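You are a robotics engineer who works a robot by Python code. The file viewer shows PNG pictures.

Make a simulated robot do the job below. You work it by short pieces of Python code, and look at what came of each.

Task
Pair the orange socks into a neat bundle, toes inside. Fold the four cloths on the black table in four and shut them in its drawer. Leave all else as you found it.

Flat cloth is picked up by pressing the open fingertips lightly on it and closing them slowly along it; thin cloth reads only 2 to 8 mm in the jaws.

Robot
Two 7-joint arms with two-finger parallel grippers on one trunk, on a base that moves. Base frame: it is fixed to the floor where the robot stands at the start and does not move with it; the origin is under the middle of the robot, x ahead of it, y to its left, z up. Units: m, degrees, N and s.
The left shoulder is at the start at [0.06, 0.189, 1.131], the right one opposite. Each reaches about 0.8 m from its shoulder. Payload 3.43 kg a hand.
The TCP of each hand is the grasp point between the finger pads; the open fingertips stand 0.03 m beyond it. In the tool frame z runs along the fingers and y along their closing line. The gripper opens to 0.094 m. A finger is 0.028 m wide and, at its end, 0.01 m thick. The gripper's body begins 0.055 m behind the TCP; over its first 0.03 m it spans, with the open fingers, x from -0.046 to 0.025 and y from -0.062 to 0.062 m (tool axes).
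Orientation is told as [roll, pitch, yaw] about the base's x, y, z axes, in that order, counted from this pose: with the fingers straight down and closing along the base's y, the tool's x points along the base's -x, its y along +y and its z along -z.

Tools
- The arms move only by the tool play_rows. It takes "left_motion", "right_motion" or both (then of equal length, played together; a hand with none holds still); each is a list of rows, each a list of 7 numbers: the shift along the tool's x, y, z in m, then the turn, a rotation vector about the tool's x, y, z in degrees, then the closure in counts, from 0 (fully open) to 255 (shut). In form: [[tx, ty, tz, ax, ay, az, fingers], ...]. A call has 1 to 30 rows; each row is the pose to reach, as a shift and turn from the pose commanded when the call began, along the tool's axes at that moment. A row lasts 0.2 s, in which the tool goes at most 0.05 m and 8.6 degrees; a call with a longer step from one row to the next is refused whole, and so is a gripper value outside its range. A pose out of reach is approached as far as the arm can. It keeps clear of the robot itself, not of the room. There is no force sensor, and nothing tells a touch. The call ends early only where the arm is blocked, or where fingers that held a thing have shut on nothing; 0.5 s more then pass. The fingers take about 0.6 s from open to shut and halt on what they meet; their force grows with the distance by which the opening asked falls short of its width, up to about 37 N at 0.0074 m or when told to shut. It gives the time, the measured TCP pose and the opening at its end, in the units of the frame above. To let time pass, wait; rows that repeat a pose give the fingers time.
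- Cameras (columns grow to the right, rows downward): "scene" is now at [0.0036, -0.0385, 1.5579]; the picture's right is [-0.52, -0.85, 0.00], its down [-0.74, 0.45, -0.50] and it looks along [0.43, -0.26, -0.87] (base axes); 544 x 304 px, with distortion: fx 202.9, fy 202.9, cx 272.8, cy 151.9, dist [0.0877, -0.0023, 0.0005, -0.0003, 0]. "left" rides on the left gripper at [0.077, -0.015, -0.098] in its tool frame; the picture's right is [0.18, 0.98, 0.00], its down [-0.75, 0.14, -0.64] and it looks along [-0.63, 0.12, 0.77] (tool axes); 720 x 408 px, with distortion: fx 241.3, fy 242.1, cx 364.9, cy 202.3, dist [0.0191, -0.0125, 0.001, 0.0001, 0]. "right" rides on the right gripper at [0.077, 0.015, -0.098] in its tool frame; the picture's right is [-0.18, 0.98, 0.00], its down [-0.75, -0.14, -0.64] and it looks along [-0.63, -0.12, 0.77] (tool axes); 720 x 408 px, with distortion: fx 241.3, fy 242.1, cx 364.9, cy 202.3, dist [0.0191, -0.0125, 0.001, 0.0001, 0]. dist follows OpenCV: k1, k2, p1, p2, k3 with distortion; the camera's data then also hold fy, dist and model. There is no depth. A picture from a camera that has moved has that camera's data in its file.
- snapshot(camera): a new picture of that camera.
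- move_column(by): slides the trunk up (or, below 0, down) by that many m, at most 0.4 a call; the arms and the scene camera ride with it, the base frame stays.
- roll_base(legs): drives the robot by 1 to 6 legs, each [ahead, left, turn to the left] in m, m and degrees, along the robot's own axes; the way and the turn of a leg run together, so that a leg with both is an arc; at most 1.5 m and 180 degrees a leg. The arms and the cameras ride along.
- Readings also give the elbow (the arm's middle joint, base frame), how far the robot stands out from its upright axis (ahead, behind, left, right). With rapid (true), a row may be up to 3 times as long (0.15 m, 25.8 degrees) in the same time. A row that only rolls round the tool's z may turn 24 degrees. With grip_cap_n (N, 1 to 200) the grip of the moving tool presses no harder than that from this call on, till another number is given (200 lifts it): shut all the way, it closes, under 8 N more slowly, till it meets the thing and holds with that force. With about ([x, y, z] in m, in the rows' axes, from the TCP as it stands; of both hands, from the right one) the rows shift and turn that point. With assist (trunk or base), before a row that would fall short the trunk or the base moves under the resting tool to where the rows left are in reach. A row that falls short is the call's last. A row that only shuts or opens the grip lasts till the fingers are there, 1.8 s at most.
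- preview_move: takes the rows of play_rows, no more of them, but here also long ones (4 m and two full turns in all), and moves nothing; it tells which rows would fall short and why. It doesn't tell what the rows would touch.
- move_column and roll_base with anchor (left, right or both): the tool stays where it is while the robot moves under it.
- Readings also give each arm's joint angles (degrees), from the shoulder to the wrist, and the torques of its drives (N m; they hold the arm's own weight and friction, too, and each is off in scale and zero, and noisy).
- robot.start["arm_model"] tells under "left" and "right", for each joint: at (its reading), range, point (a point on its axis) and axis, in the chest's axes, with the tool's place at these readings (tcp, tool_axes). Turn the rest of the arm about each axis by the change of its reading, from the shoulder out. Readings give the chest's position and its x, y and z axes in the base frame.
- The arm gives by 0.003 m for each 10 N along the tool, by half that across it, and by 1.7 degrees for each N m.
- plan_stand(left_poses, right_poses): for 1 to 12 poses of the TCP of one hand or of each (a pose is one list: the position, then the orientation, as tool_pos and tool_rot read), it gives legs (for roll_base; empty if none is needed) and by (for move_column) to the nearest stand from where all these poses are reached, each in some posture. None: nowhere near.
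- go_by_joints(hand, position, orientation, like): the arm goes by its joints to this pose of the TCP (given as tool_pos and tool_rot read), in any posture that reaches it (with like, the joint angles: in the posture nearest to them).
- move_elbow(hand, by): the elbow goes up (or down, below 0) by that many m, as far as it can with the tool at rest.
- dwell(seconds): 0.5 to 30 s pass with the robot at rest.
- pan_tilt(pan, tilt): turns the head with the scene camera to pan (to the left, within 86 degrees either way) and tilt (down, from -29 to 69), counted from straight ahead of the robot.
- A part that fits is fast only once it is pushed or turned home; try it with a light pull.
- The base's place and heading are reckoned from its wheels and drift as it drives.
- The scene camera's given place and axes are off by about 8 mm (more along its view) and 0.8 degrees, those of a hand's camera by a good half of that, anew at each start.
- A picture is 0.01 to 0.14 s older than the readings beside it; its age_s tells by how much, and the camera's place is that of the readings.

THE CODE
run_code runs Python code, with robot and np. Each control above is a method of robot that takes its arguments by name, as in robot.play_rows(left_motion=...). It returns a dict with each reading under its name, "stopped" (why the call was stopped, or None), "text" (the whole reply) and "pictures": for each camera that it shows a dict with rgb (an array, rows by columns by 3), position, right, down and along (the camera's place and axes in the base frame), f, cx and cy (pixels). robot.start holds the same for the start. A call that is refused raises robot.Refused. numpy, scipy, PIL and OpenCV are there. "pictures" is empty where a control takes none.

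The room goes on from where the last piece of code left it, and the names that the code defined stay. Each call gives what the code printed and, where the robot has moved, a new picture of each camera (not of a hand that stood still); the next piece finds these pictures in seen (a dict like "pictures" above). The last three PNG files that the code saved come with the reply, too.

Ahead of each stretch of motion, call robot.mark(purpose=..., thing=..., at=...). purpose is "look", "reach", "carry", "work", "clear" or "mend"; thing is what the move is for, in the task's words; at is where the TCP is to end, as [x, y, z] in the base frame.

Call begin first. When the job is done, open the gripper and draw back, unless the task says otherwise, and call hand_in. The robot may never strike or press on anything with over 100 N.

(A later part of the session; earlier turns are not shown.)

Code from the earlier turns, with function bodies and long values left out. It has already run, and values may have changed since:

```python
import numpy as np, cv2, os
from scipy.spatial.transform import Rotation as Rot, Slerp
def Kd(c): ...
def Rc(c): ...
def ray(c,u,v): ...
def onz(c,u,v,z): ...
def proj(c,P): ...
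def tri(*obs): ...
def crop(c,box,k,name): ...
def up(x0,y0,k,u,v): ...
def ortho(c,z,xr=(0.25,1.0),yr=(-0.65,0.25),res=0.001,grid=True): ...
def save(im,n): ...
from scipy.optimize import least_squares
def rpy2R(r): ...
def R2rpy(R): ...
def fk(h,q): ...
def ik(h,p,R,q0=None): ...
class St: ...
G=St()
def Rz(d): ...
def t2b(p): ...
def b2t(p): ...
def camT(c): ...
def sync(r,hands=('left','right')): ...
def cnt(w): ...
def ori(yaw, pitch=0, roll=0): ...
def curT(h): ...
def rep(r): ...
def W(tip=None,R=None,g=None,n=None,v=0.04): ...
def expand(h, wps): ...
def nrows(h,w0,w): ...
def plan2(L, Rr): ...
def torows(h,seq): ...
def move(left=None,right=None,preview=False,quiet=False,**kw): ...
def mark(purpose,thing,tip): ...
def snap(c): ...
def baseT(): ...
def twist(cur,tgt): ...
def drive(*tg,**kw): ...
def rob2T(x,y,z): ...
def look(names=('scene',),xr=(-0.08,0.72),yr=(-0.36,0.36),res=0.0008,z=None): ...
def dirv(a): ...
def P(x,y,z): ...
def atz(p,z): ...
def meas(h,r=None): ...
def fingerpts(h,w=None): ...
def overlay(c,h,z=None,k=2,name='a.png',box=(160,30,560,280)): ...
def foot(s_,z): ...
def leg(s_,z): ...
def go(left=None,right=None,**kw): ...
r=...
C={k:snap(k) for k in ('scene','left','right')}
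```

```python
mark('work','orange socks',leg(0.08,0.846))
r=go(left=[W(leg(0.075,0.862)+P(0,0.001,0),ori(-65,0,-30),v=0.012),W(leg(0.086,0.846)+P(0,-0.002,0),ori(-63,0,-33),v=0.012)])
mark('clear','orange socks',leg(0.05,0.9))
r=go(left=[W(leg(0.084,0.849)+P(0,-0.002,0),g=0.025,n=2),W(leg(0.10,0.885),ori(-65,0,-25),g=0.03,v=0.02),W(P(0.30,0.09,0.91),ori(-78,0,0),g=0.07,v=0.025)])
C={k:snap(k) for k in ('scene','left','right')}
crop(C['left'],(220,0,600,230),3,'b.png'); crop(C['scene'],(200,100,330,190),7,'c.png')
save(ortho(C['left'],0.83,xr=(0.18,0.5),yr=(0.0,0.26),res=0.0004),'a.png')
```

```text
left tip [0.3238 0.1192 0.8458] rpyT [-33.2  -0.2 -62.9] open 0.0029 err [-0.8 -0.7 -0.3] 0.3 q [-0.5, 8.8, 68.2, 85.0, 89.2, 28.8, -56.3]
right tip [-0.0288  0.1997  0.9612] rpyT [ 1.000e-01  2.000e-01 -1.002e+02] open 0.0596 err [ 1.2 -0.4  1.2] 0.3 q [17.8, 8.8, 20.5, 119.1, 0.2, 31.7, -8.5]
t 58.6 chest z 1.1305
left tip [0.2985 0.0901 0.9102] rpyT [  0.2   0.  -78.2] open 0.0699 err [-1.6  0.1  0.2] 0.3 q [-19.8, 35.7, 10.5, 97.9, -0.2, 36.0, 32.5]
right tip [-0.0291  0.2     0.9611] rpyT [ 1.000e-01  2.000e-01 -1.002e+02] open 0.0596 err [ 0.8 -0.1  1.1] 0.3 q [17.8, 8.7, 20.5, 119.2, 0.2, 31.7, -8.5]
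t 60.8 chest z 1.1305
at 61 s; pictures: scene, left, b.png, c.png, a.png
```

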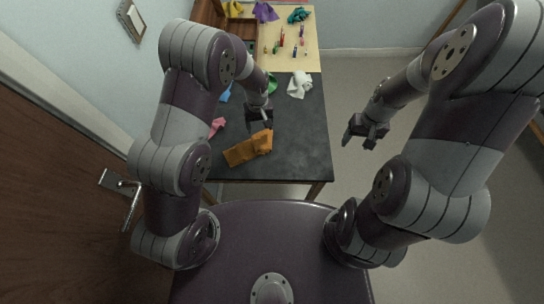

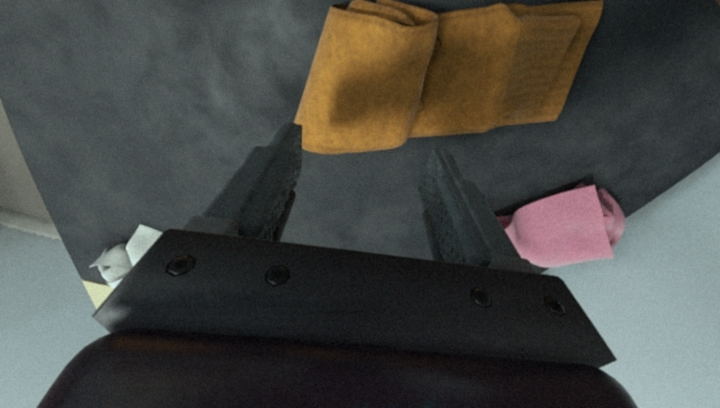

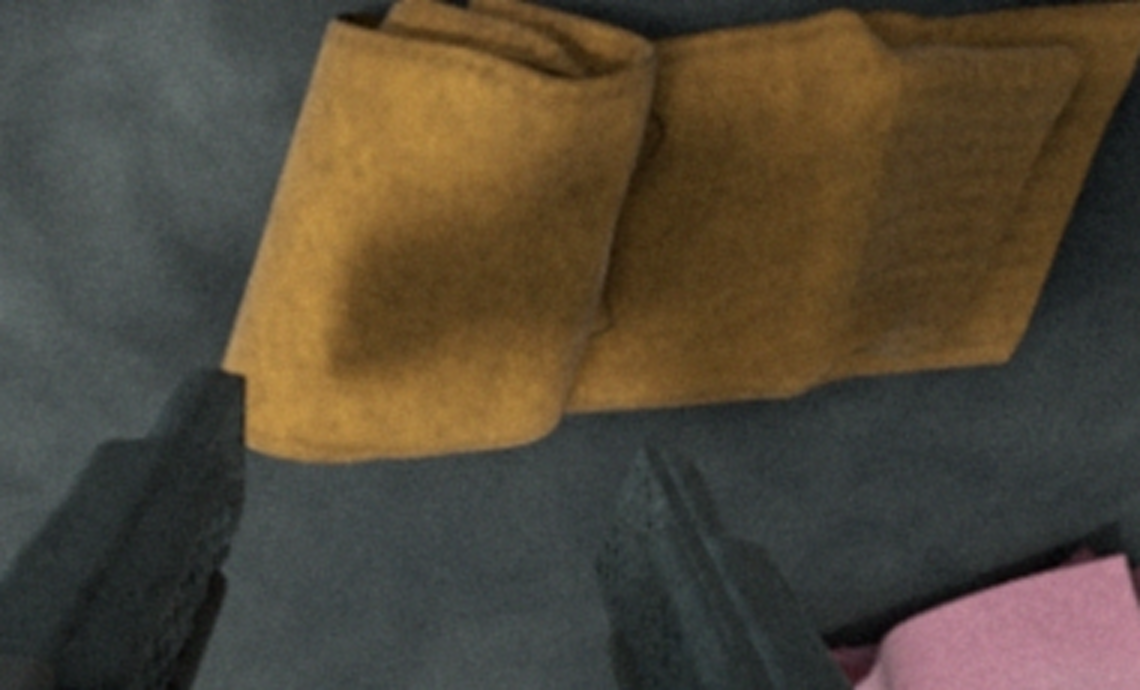

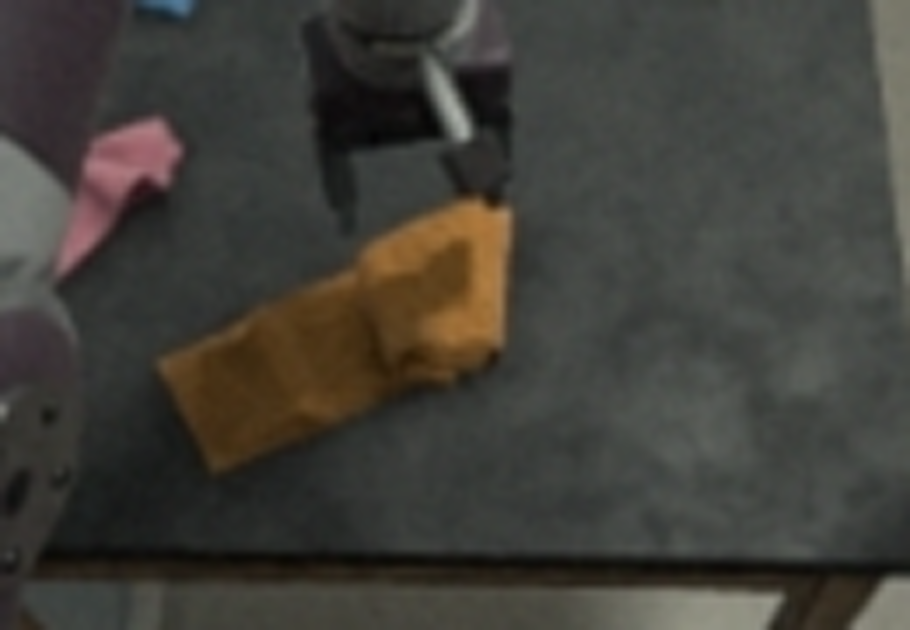

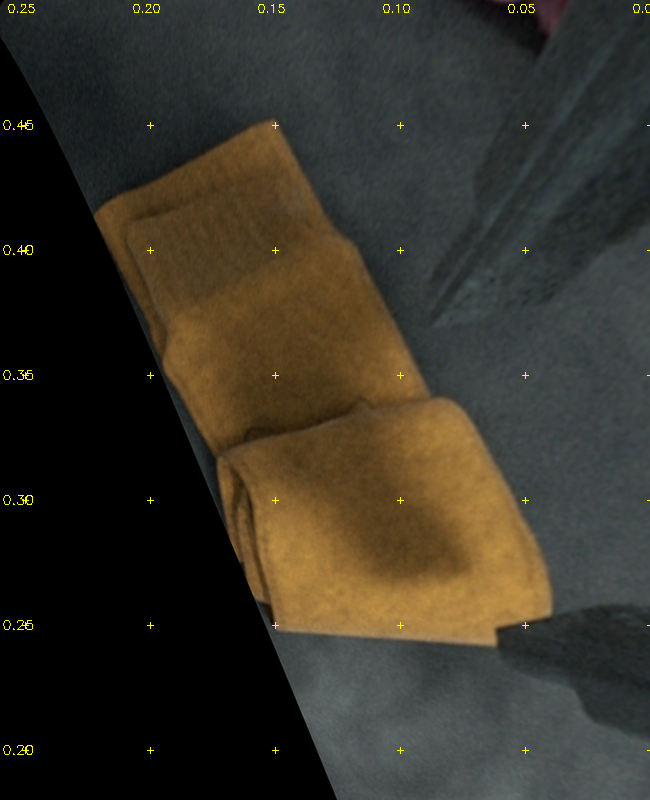

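```python
mark('reach','orange socks',P(0.26,0.099,0.832))
r=go(left=[W(P(0.262,0.099,0.865),ori(-90,0,14),g=0.052,v=0.025),W(P(0.261,0.099,0.8315),v=0.012)])
print(r['left_joint torques'])
c=snap('left'); crop(c,(220,0,600,230),3,'b.png')
```

```text
left tip [0.259  0.0988 0.8318] rpyT [ 14.2  -0.1 -89.7] open 0.0519 err [-2.1 -0.2  0.3] 0.4 q [-31.6, 51.3, 11.4, 85.4, -18.4, 41.0, 47.6]
right tip [-0.0298  0.1998  0.9612] rpyT [ 1.000e-01  2.000e-01 -1.002e+02] open 0.0596 err [ 0.2 -0.3  1.2] 0.3 q [17.8, 8.7, 20.5, 119.2, 0.2, 31.7, -8.5]
t 62.3 chest z 1.1304
[-0.56, -10.67, -6.66, -3.23, -0.14, 0.17, 0.11]
at 62 s; pictures: scene, left, b.png
```

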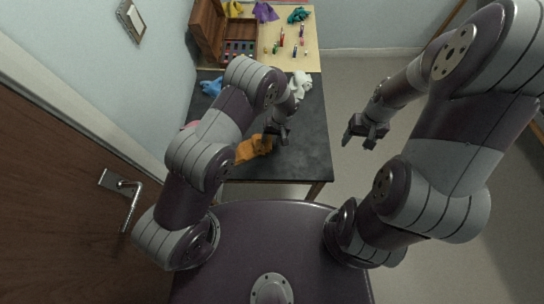

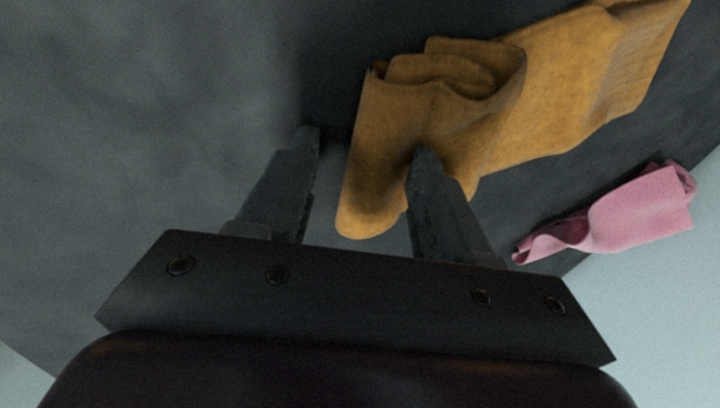

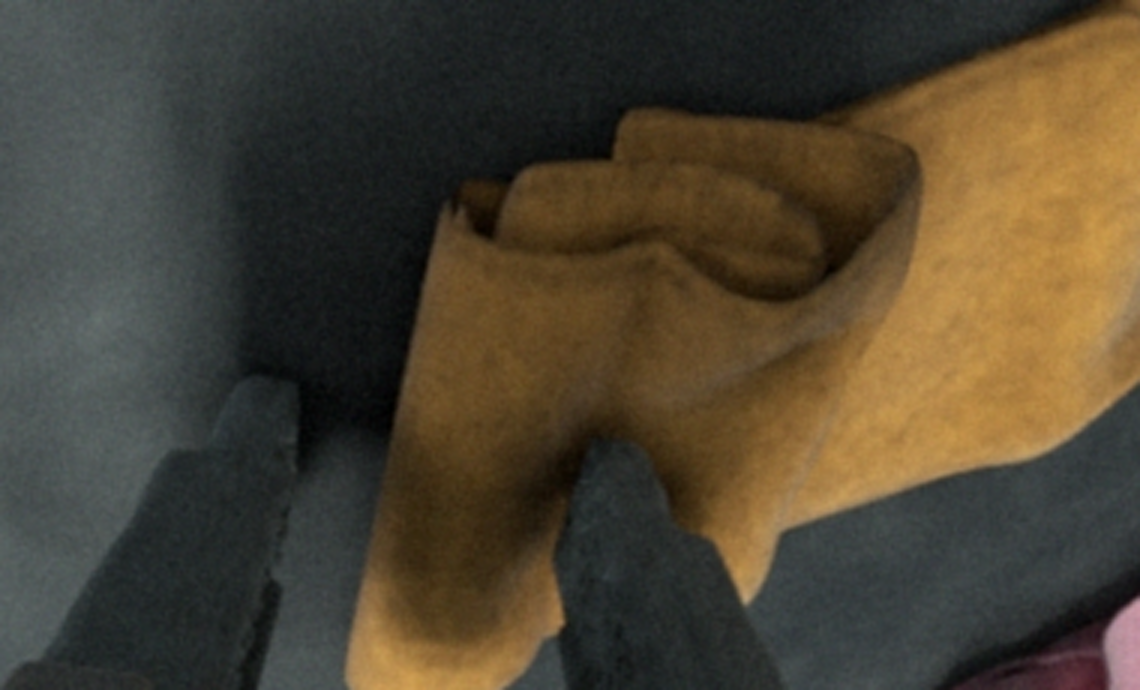

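```python
mark('work','orange socks',P(0.283,0.099,0.832))
r=go(left=[W(P(0.263,0.099,0.830),n=1),W(P(0.281,0.099,0.8295),g=0.016,n=6),W(P(0.284,0.099,0.831),g=0.0,n=2)])
print(r['left_joint torques'])
r=go(left=[W(P(0.291,0.104,0.865),ori(-85,0,8),v=0.012)])
C={k:snap(k) for k in ('scene','left','right')}
crop(C['right'],(480,0,720,200),4,'a.png'); crop(C['left'],(220,0,520,230),4,'b.png')
```

```text
left tip [0.2816 0.0984 0.8335] rpyT [ 14.3  -0.1 -90. ] open 0.0092 err [-2.6 -0.6  2.5] 0.3 q [-29.1, 49.2, 12.6, 88.1, -20.0, 38.9, 46.5]
right tip [-0.0297  0.2     0.9612] rpyT [ 1.000e-01  2.000e-01 -1.002e+02] open 0.0596 err [ 0.2 -0.1  1.2] 0.3 q [17.8, 8.7, 20.5, 119.2, 0.2, 31.7, -8.5]
t 64.6 chest z 1.1303
[0.56, -9.23, -5.48, -2.51, -0.17, 0.36, 0.11]
left tip [0.2892 0.1035 0.8655] rpyT [  8.    0.1 -84.9] open 0.009 err [-1.8 -0.6  0.5] 0.1 q [-25.4, 41.8, 12.9, 94.2, -11.6, 35.9, 41.0]
right tip [-0.0294  0.1999  0.9614] rpyT [ 1.000e-01  2.000e-01 -1.002e+02] open 0.0596 err [ 0.5 -0.2  1.4] 0.3 q [17.8, 8.7, 20.5, 119.2, 0.2, 31.8, -8.5]
t 65.7 chest z 1.1303
at 66 s; pictures: scene, left, a.png, b.png
```

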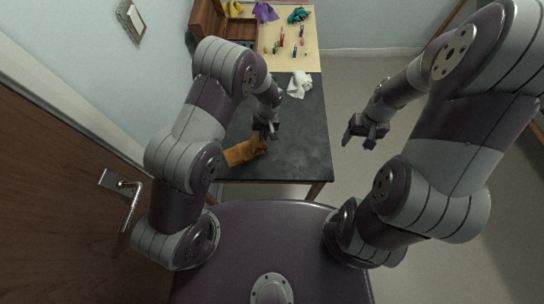

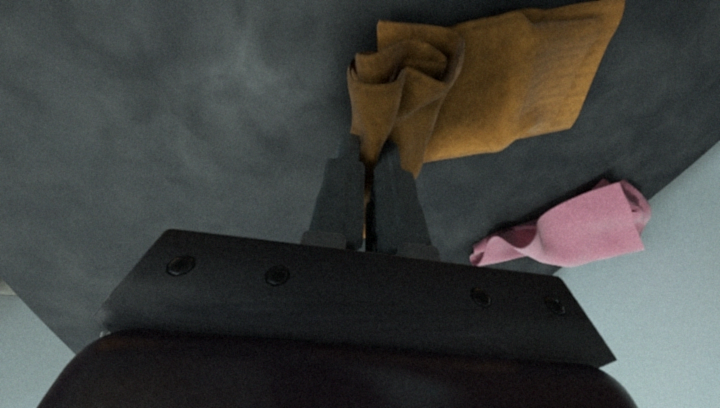

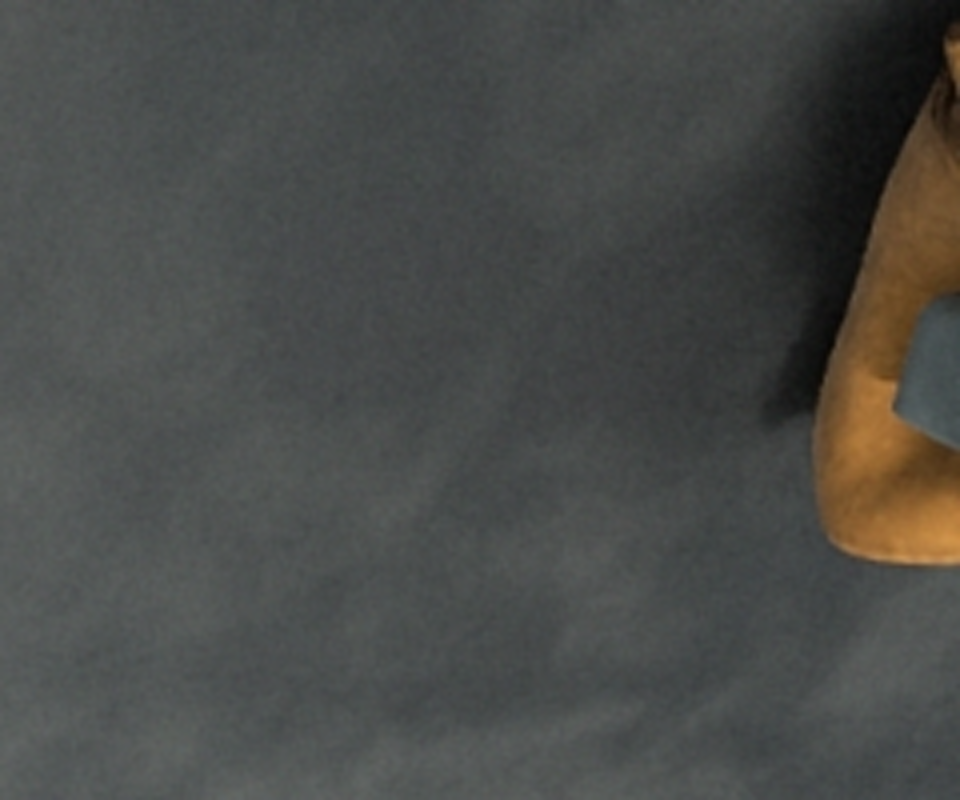

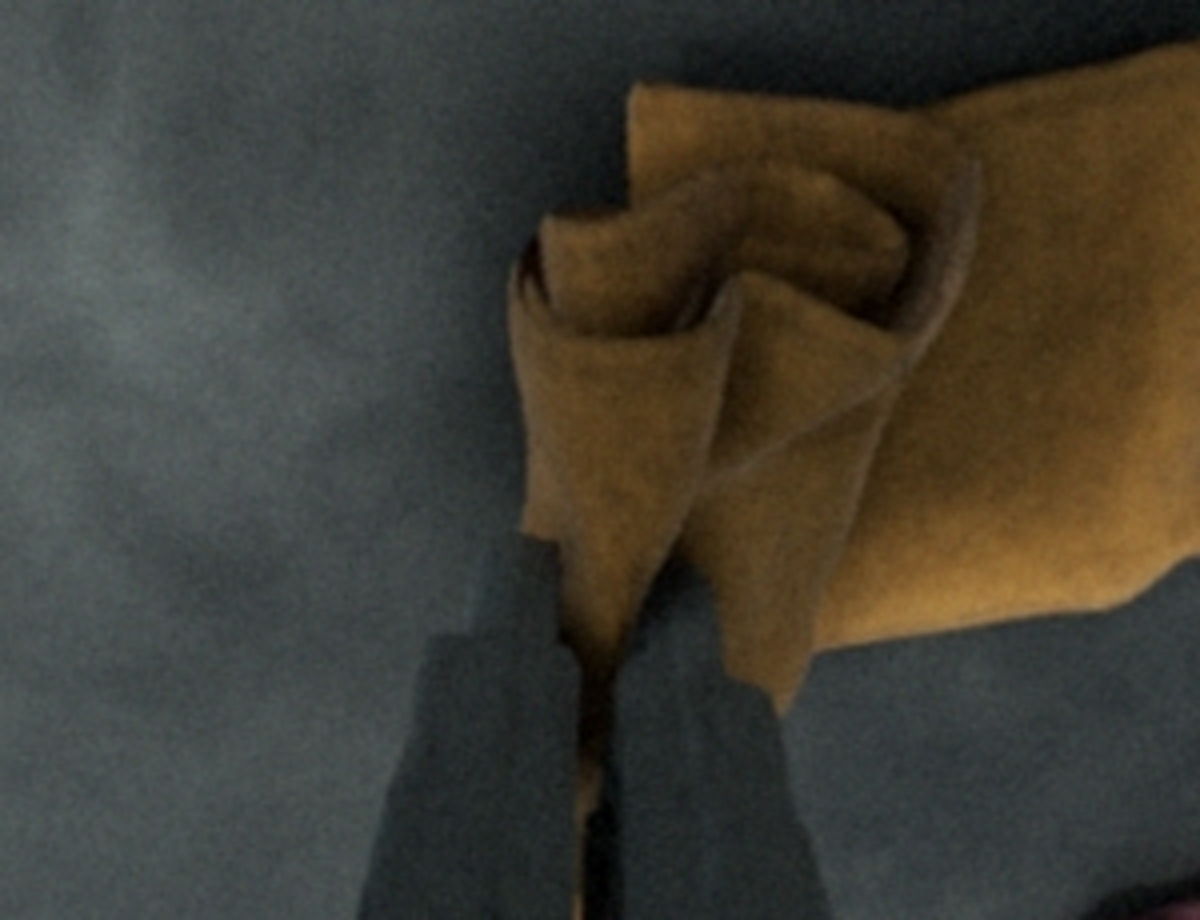

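```python
mark('work','orange socks',leg(0.165,0.85))
r=go(left=[W(leg(0.075,0.888),ori(-75,0,-3),v=0.014),W(leg(0.115,0.892),ori(-62,0,-16),v=0.014),W(leg(0.15,0.876)+P(0,-0.002,0),ori(-52,0,-28),v=0.014),W(leg(0.168,0.855)+P(0,-0.003,0),ori(-47,0,-36),v=0.012)])
C={k:snap(k) for k in ('scene','left')}
crop(C['left'],(220,0,560,230),4,'b.png'); crop(C['scene'],(200,100,330,190),7,'c.png')
```

```text
left tip [0.3966 0.1562 0.8552] rpyT [-36.   -0.2 -47. ] open 0.0088 err [-1.1 -0.   0.2] 0.2 q [13.6, -6.6, 78.5, 95.3, 102.5, 31.3, -68.9]
right tip [-0.0289  0.2     0.9614] rpyT [ 1.000e-01  2.000e-01 -1.002e+02] open 0.0596 err [ 1.1 -0.   1.4] 0.3 q [17.8, 8.5, 20.3, 119.1, 0.1, 32.2, -8.5]
t 69.0 chest z 1.1281
at 69 s; pictures: scene, left, b.png, c.png
```

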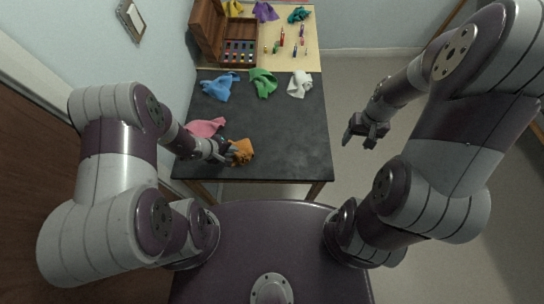

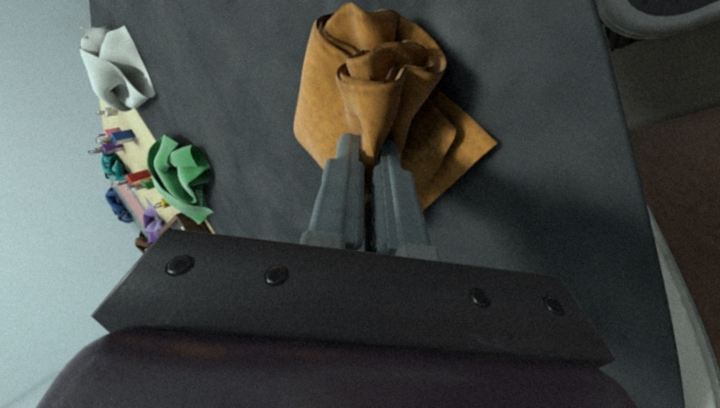

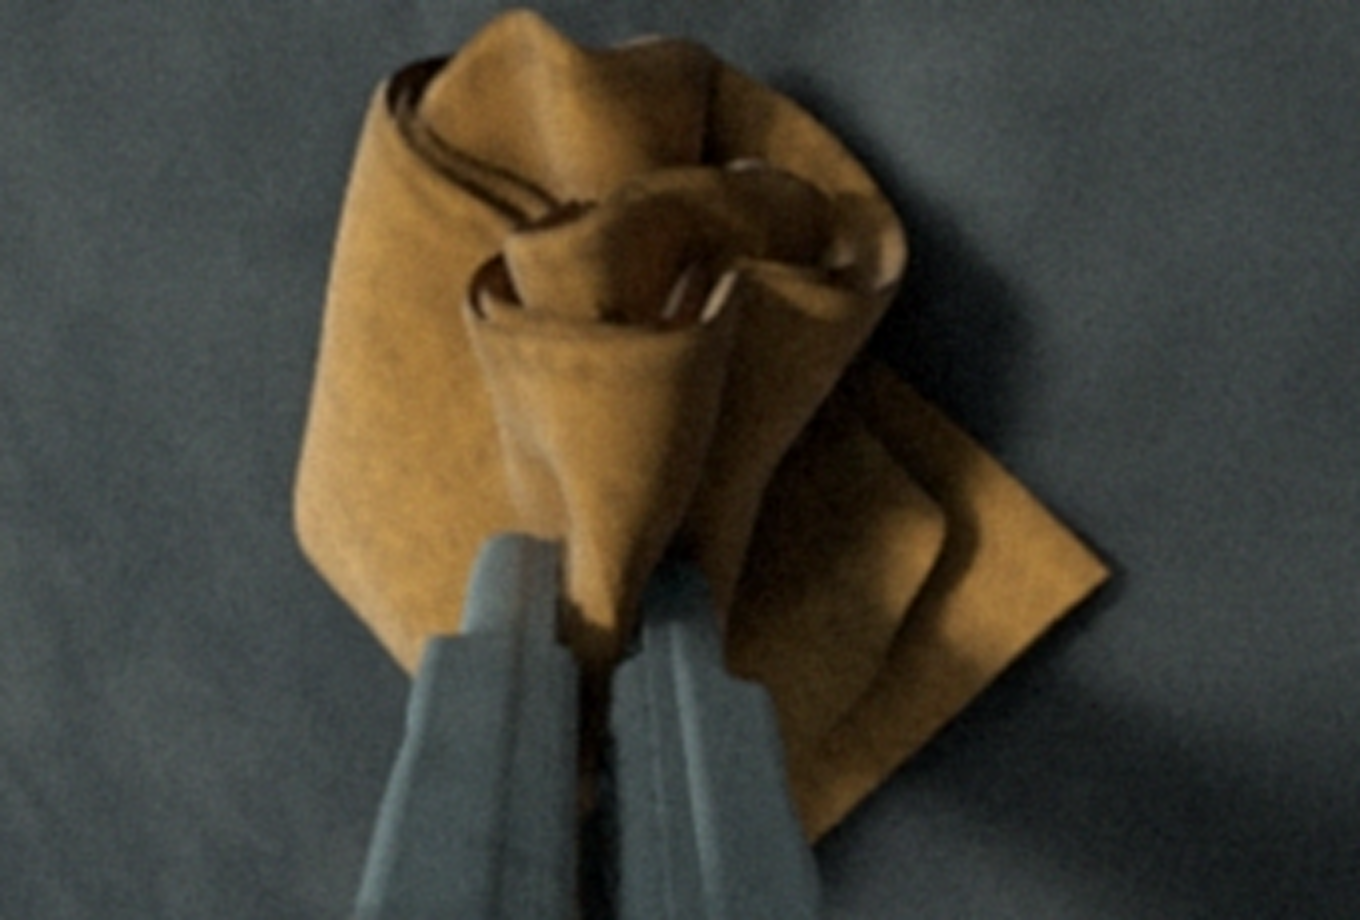

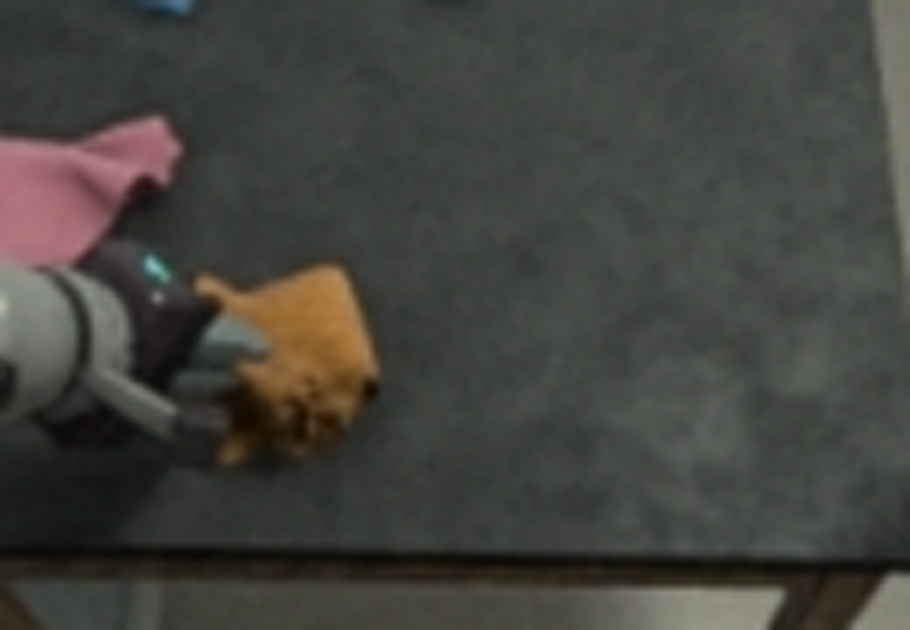

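```python
nf=dirv(-63)
print(G.last['left_elbow'],b2t(G.last['left_elbow']),G.last['stands out'])
mark('work','orange socks',leg(0.185,0.848))
r=go(left=[W(leg(0.186,0.849)+nf*0.014,ori(-50,0,-36),v=0.008)])
mark('clear','orange socks',leg(0.17,0.92))
r=go(left=[W(leg(0.186,0.85)+nf*0.014,g=0.03,n=2),W(leg(0.205,0.89)+nf*0.014,ori(-56,0,-22),g=0.035,v=0.02),W(P(0.39,0.13,0.925),ori(-75,0,0),g=0.07,v=0.025)])
C={k:snap(k) for k in ('scene','left')}
crop(C['left'],(220,0,600,230),3,'b.png'); crop(C['scene'],(200,100,330,190),7,'c.png')
save(ortho(C['left'],0.835,xr=(0.25,0.55),yr=(0.0,0.28),res=0.0004),'a.png')
```

```text
[0.7671, 0.2499, 1.3019] [0.47651611 0.34280084 1.3019    ] [0.4, 0.23, 0.3, 0.33]
left tip [0.4189 0.1553 0.8492] rpyT [-35.9   0.  -50.3] open 0.009 err [-1.1  0.2  0.2] 0.3 q [19.4, -1.0, 75.2, 93.4, 93.4, 33.2, -68.5]
right tip [-0.0289  0.2     0.9614] rpyT [ 1.000e-01  2.000e-01 -1.002e+02] open 0.0596 err [ 1.1 -0.   1.4] 0.3 q [17.8, 8.5, 20.3, 119.1, 0.1, 32.2, -8.5]
t 70.4 chest z 1.1281
left tip [0.3888 0.1296 0.9252] rpyT [  0.2   0.  -75. ] open 0.0703 err [-1.3 -0.5  0.2] 0.2 q [-8.3, 26.4, 9.5, 114.4, -0.3, 29.7, 24.3]
right tip [-0.0293  0.1997  0.9612] rpyT [ 1.000e-01  2.000e-01 -1.002e+02] open 0.0596 err [ 0.7 -0.4  1.2] 0.3 q [17.8, 8.4, 20.3, 119.2, 0.1, 32.2, -8.5]
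t 77.8 chest z 1.1279
at 78 s; pictures: scene, left, b.png, c.png, a.png
```

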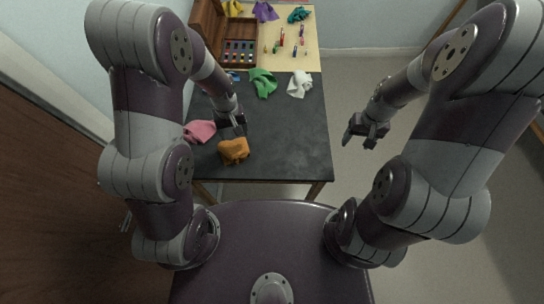

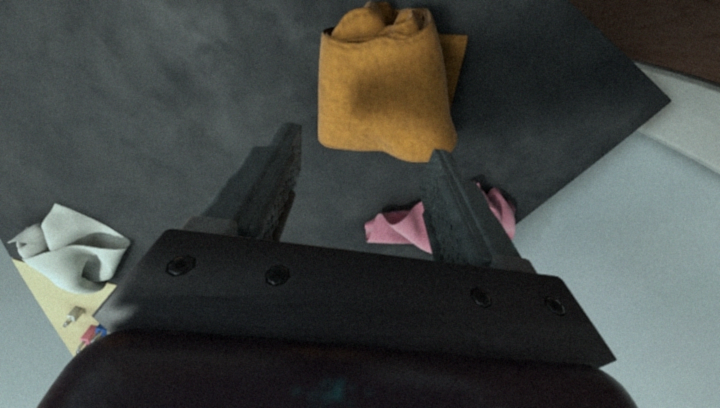

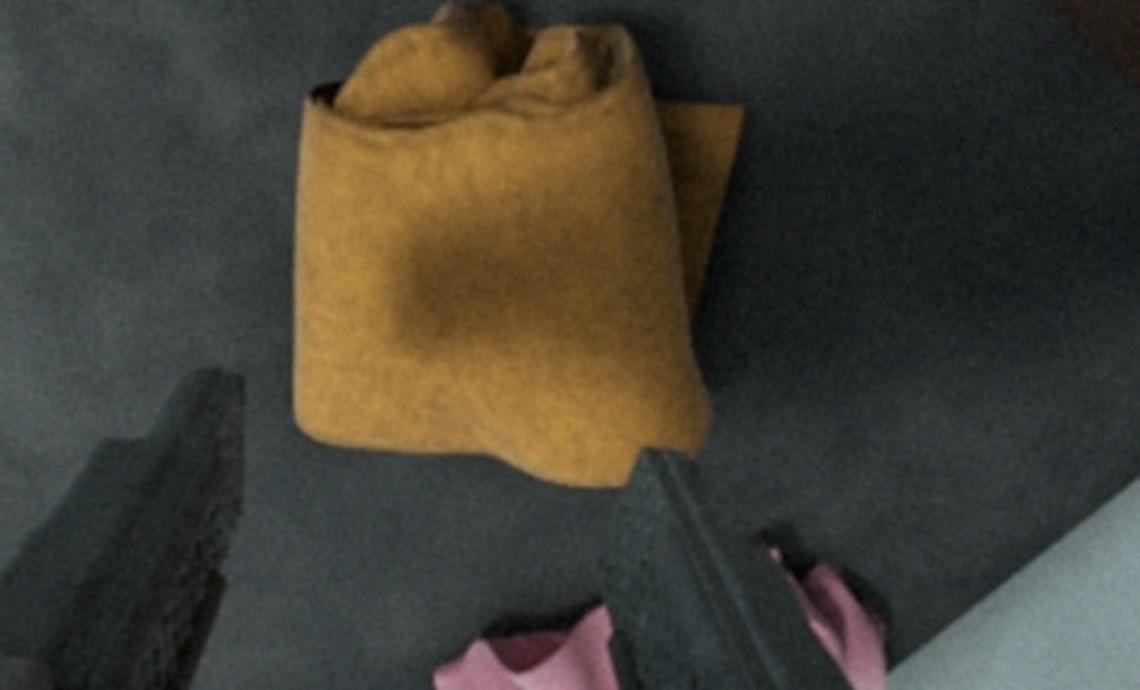

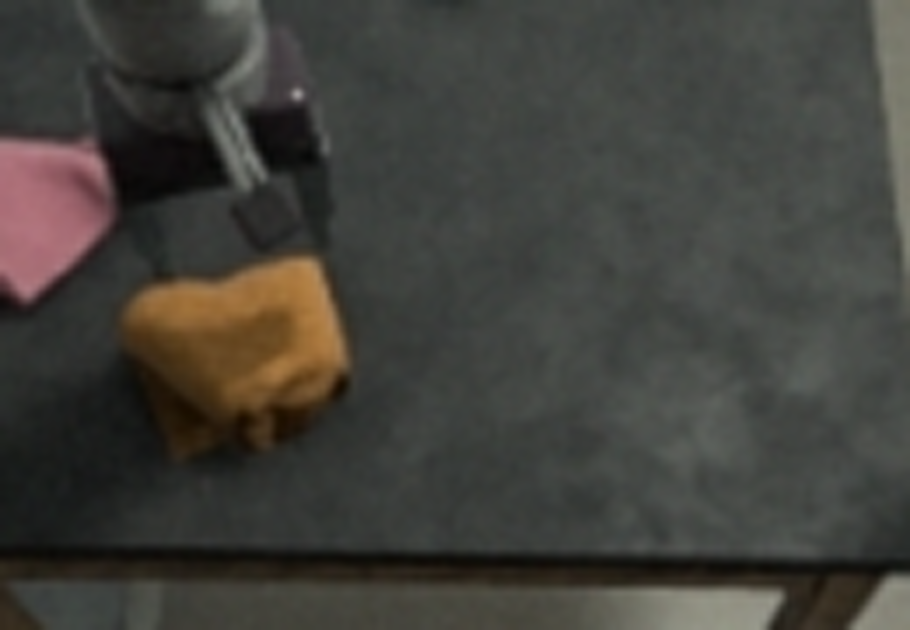

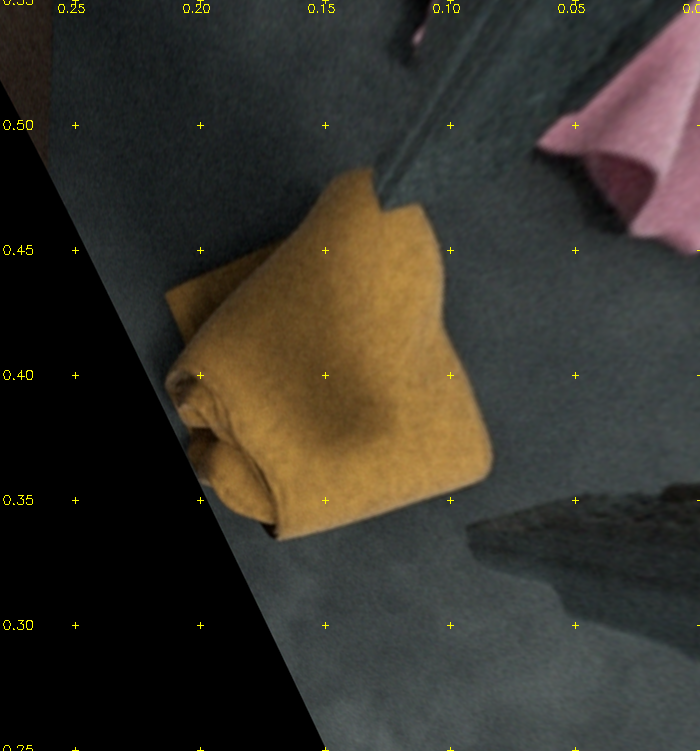

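```python
mark('reach','white cloth',P(0.12,-0.14,0.85))
r=go(right=[W(P(0.05,0.04,0.95),ori(-92,2),g=0.06),W(P(0.11,-0.11,0.945),ori(-88,12),g=0.05)],
     left=[W(P(0.42,0.12,0.95),ori(-82)),W(P(0.45,0.11,0.97),ori(-90))])
C={k:snap(k) for k in ('scene','left','right')}
crop(C['right'],(220,0,600,260),4,'a.png'); crop(C['scene'],(190,55,340,135),8,'b.png')
```

```text
left tip [0.4491 0.1094 0.9696] rpyT [ -0.1   0.2 -89.9] open 0.0703 err [-0.8 -0.7 -0.4] 0.2 q [1.4, 24.0, 5.9, 110.9, 0.1, 39.2, -0.7]
right tip [ 0.11  -0.111  0.944] rpyT [ -0.2 -11.7 -88.2] open 0.0497 err [ 0.1 -1.2 -0.9] 0.4 q [-5.1, 58.5, 2.2, 54.3, -0.9, 53.2, 3.0]
t 80.9 chest z 1.1279
at 81 s; pictures: scene, right, left, a.png, b.png
```

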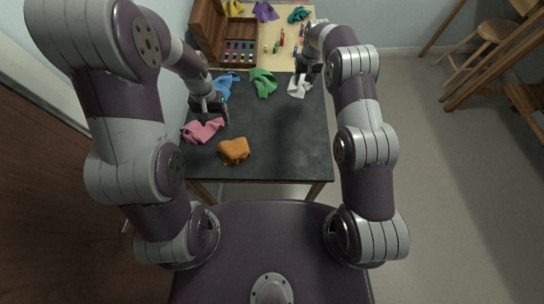

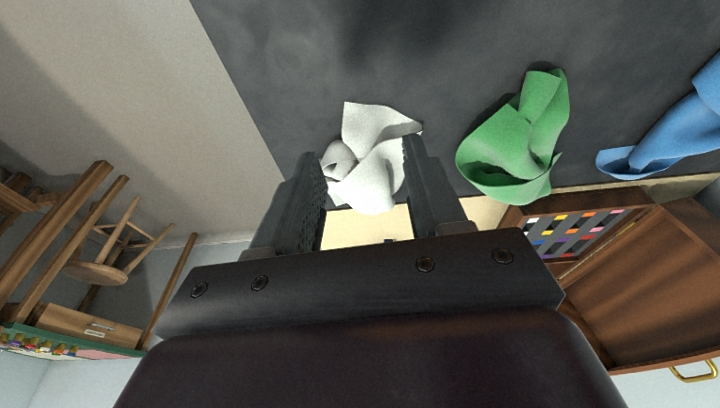

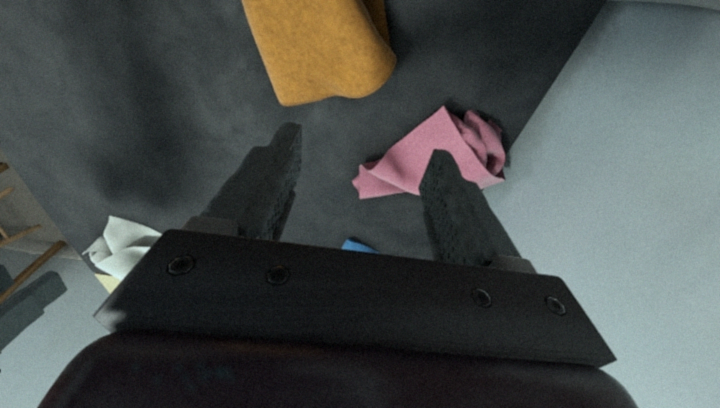

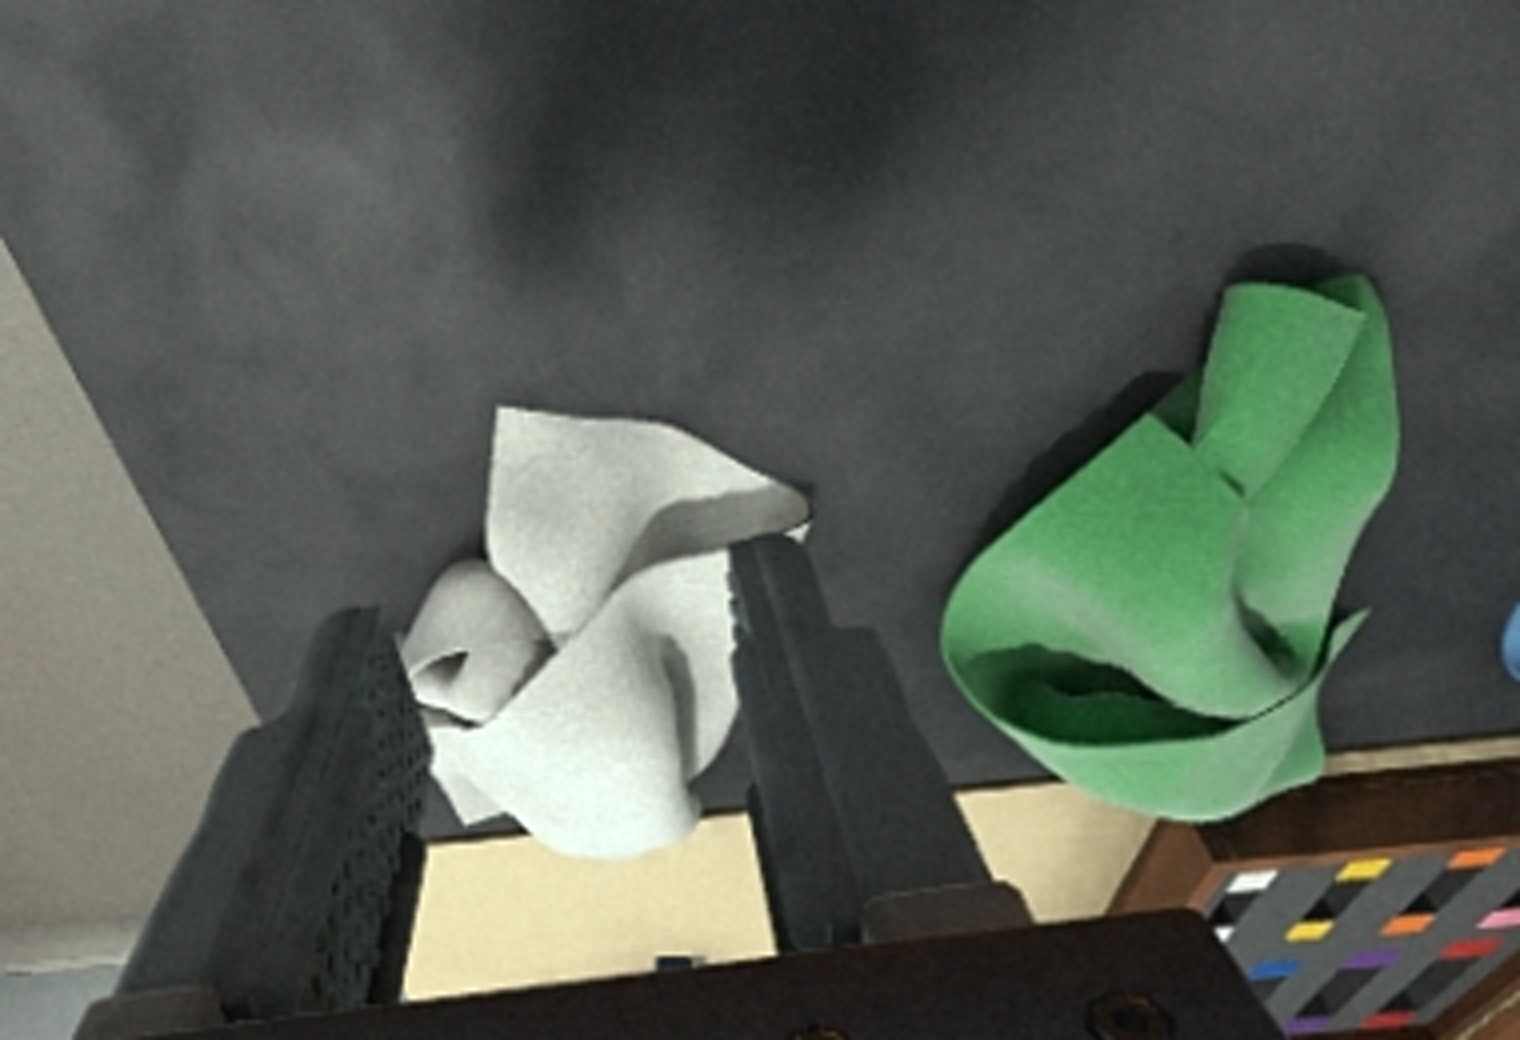

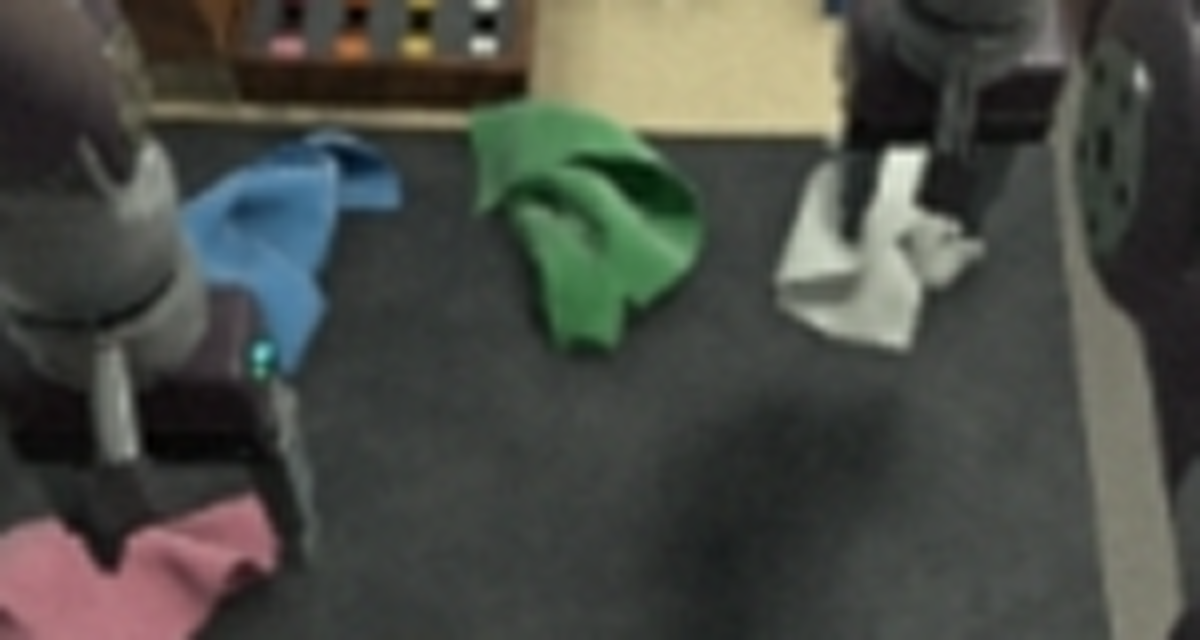

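```python
rawcamT=camT
# scene correction from points measured with the hand cameras (top views at z=0.817)
cs=C['scene']; cs0=dict(cs); cs0['position']=cs['position']+np.array([0,0,0.0024])
camR=P(0.052+0.015,0.2016+0.077,1.108); camL=P(0.482-0.015,0.196+0.077,1.109)
def lift(p,cam,z): p=P(p[0],p[1],0.817); return cam+(p-cam)*(z-cam[2])/(p[2]-cam[2])
pairs=[((0.023,0.268),lift((0.005,0.274),camR,0.821)),((0.055,0.158),lift((0.040,0.164),camR,0.823)),((0.077,0.198),lift((0.062,0.206),camR,0.823)),
((0.426,0.038),lift((0.415,0.038),camL,0.823)),((0.457,-0.036),lift((0.448,-0.038),camL,0.823)),((0.640,0.252),lift((0.643,0.256),camL,0.821)),
((0.425,0.206),lift((0.416,0.214),camL,0.823)),((0.465,0.137),lift((0.456,0.140),camL,0.823)),((0.078,0.057),lift((0.059,0.060),camR,0.823)),((0.467,-0.127),lift((0.459,-0.125),camR,0.822))]
uv=np.array([proj(cs0,P(*a,0.817))[0] for a,b in pairs]); X=np.array([b for a,b in pairs])
def corr(c,x):
    d=dict(c); R=Rc(c); d['position']=c['position']+R@x[:3]; R2=R@Rot.from_rotvec(x[3:]).as_matrix()
    d['right'],d['down'],d['along']=R2.T; return d
f=lambda x: np.r_[(proj(corr(cs0,x),X)-uv).ravel()/0.7,x[:2]/0.006,x[2]/0.012,x[3:]/np.radians(0.6)]
o=least_squares(f,np.zeros(6)); print(o.x[:3]*1000,np.degrees(o.x[3:]),(o.fun[:20]*0.7).round(1))
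G.cal={'scene':o.x,'left':np.array([0,0.004,0,0,0,0.]),'right':np.zeros(6)}
G.hist=[]
def snap(n):
    c=corr(rawcamT(robot.snapshot(camera=n)['pictures'][n]),G.cal[n]); c['name']=n; G.hist.append(c); return c
def snaps(*ns): return {n:snap(n) for n in (ns or ('scene','left','right'))}
C=snaps()
def U(box,k): return lambda u,v: up(box[0],box[1],k,u,v)
a=U((220,0),4); b=U((190,55),8)
print('white corner',tri((C['right'],*a(497,407)),(C['scene'],*b(908,351)),(C['left'],108,215)),onz(C['right'],*a(497,407),0.823))
print('green1',tri((C['right'],*a(1150,413)),(C['scene'],*b(640,310))))
print('green3',tri((C['right'],*a(1368,608)),(C['scene'],*b(478,213))))
save(ortho(C['right'],0.823,xr=(0.0,0.42),yr=(-0.36,-0.05),res=0.0004),'a.png')
```

```text
[  3.52672457  -2.76118141 -23.15947032] [-0.42523503  0.54234606  0.21811145] [ 0.2 -0.9 -0.2 -0.   0.1  0.1  0.1 -0.1 -0.3 -0.  -1.1 -0.4 -0.1  0.4
  0.1 -0.1  0.8  0.1  0.8  1. ]
white corner (array([ 0.09031516, -0.13722142,  0.82302499]), [0.0033, 0.002, 0.0048]) [ 0.08835964 -0.13429224  0.823     ]
green1 (array([ 0.25080854, -0.16106137,  0.82999468]), [0.0013, 0.0013])
green3 (array([ 0.35277023, -0.25665357,  0.81385002]), [0.0017, 0.0017])
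at 81 s; pictures: a.png
```

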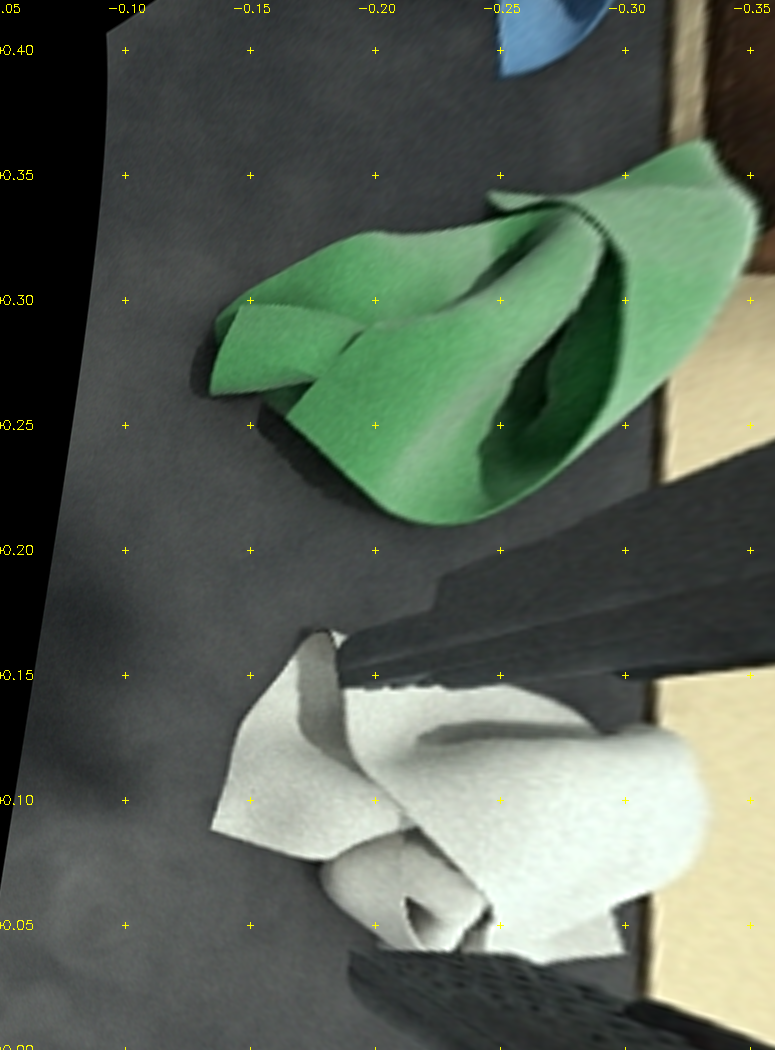

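```python
def edgetip(p,yaw,pitch,z):
    # tip centre such that the lower (near) edge of the leaning fingertips is at p, height z
    R=ori(yaw,pitch); return atz(p,z)-0.012*np.sign(pitch)*R[:,0]
cw=P(0.0888,-0.135,0); yw=-61
pw=cw+dirv(yw)*0.023
t0=edgetip(pw,yw,24,0.8205)
mark('reach','white cloth',t0)
r=go(right=[W(t0+P(-0.008,0.015,0.05),ori(yw,24),g=0.044,v=0.03),W(t0+P(0,0,0.004),v=0.015),W(t0,n=1)])
print(r['right_joint torques'])
c=snap('right'); overlay(c,'right',None,3,'a.png')
```

```text
left tip [0.4489 0.11   0.97  ] rpyT [ -0.1   0.1 -89.9] open 0.0703 err [-1.1 -0.   0. ] 0.2 q [1.4, 24.0, 5.9, 110.9, 0.1, 39.2, -0.7]
right tip [ 0.1053 -0.165   0.828 ] rpyT [  0.2 -23.8 -61.3] open 0.0435 err [ 0.1 -0.4  2.6] 0.3 q [0.0, 78.6, 2.5, 39.0, 18.1, 40.3, -41.5]
t 83.0 chest z 1.1281
[-0.36, -14.26, -8.16, -3.19, 0.03, 0.19, -0.07]
at 83 s; pictures: scene, right, a.png
```

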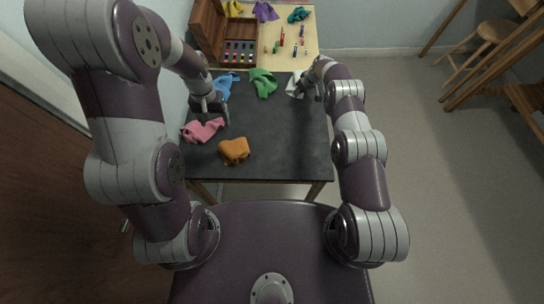

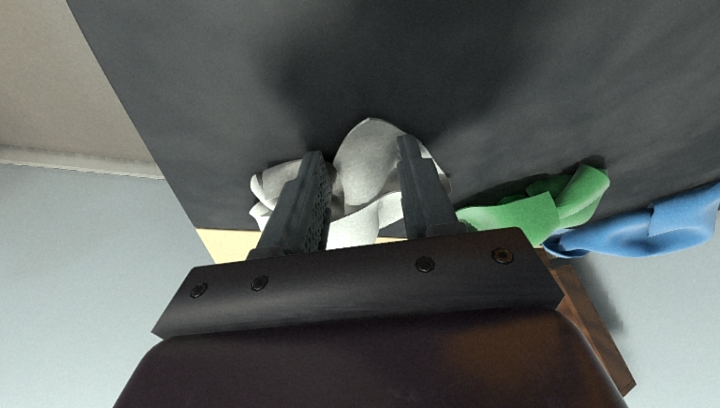

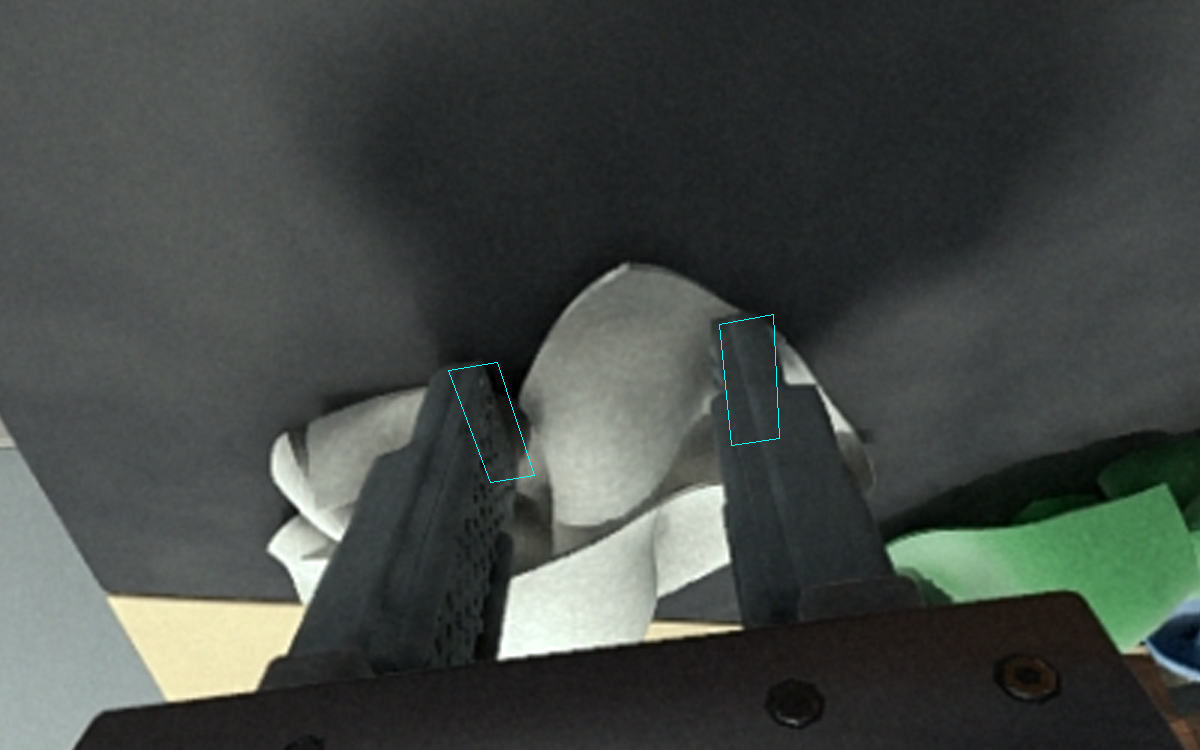

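```python
mark('reach','white cloth',t0)
r=go(right=[W(g=0.014,n=5),W(g=0.0,n=1)])
mark('carry','white cloth',P(0.13,0.06,1.16))
r=go(right=[W(t0+P(0.0,0.02,0.05),v=0.02),W(P(0.115,-0.02,1.02),ori(-62,30),v=0.035),W(P(0.13,0.06,1.16),ori(-62,38),v=0.035)])
C=snaps(); crop(C['scene'],(220,20,380,200),6,'a.png')
```

```text
left tip [0.4493 0.1096 0.9698] rpyT [ -0.1   0.1 -89.9] open 0.0703 err [-0.7 -0.4 -0.2] 0.2 q [1.4, 24.1, 5.9, 110.8, 0.1, 39.3, -0.7]
right tip [ 0.106  -0.1656  0.828 ] rpyT [  0.  -23.8 -61. ] open 0.0046 err [ 0.8 -1.   2.6] 0.2 q [0.0, 78.7, 2.5, 38.9, 18.0, 40.3, -41.5]
t 90.2 chest z 1.1279
left tip [0.4488 0.1093 0.9695] rpyT [ -0.1   0.2 -89.9] open 0.0703 err [-1.2 -0.8 -0.5] 0.2 q [1.4, 24.9, 6.3, 110.6, 0.1, 38.3, -0.7]
right tip [0.13   0.0589 1.1595] rpyT [  0.2 -37.5 -62.2] open 0.0024 err [ 0.1 -1.3 -0.3] 0.5 q [0.1, -6.9, 18.1, 106.3, 32.8, 32.9, -51.8]
t 93.5 chest z 1.1337
at 94 s; pictures: scene, right, a.png
```

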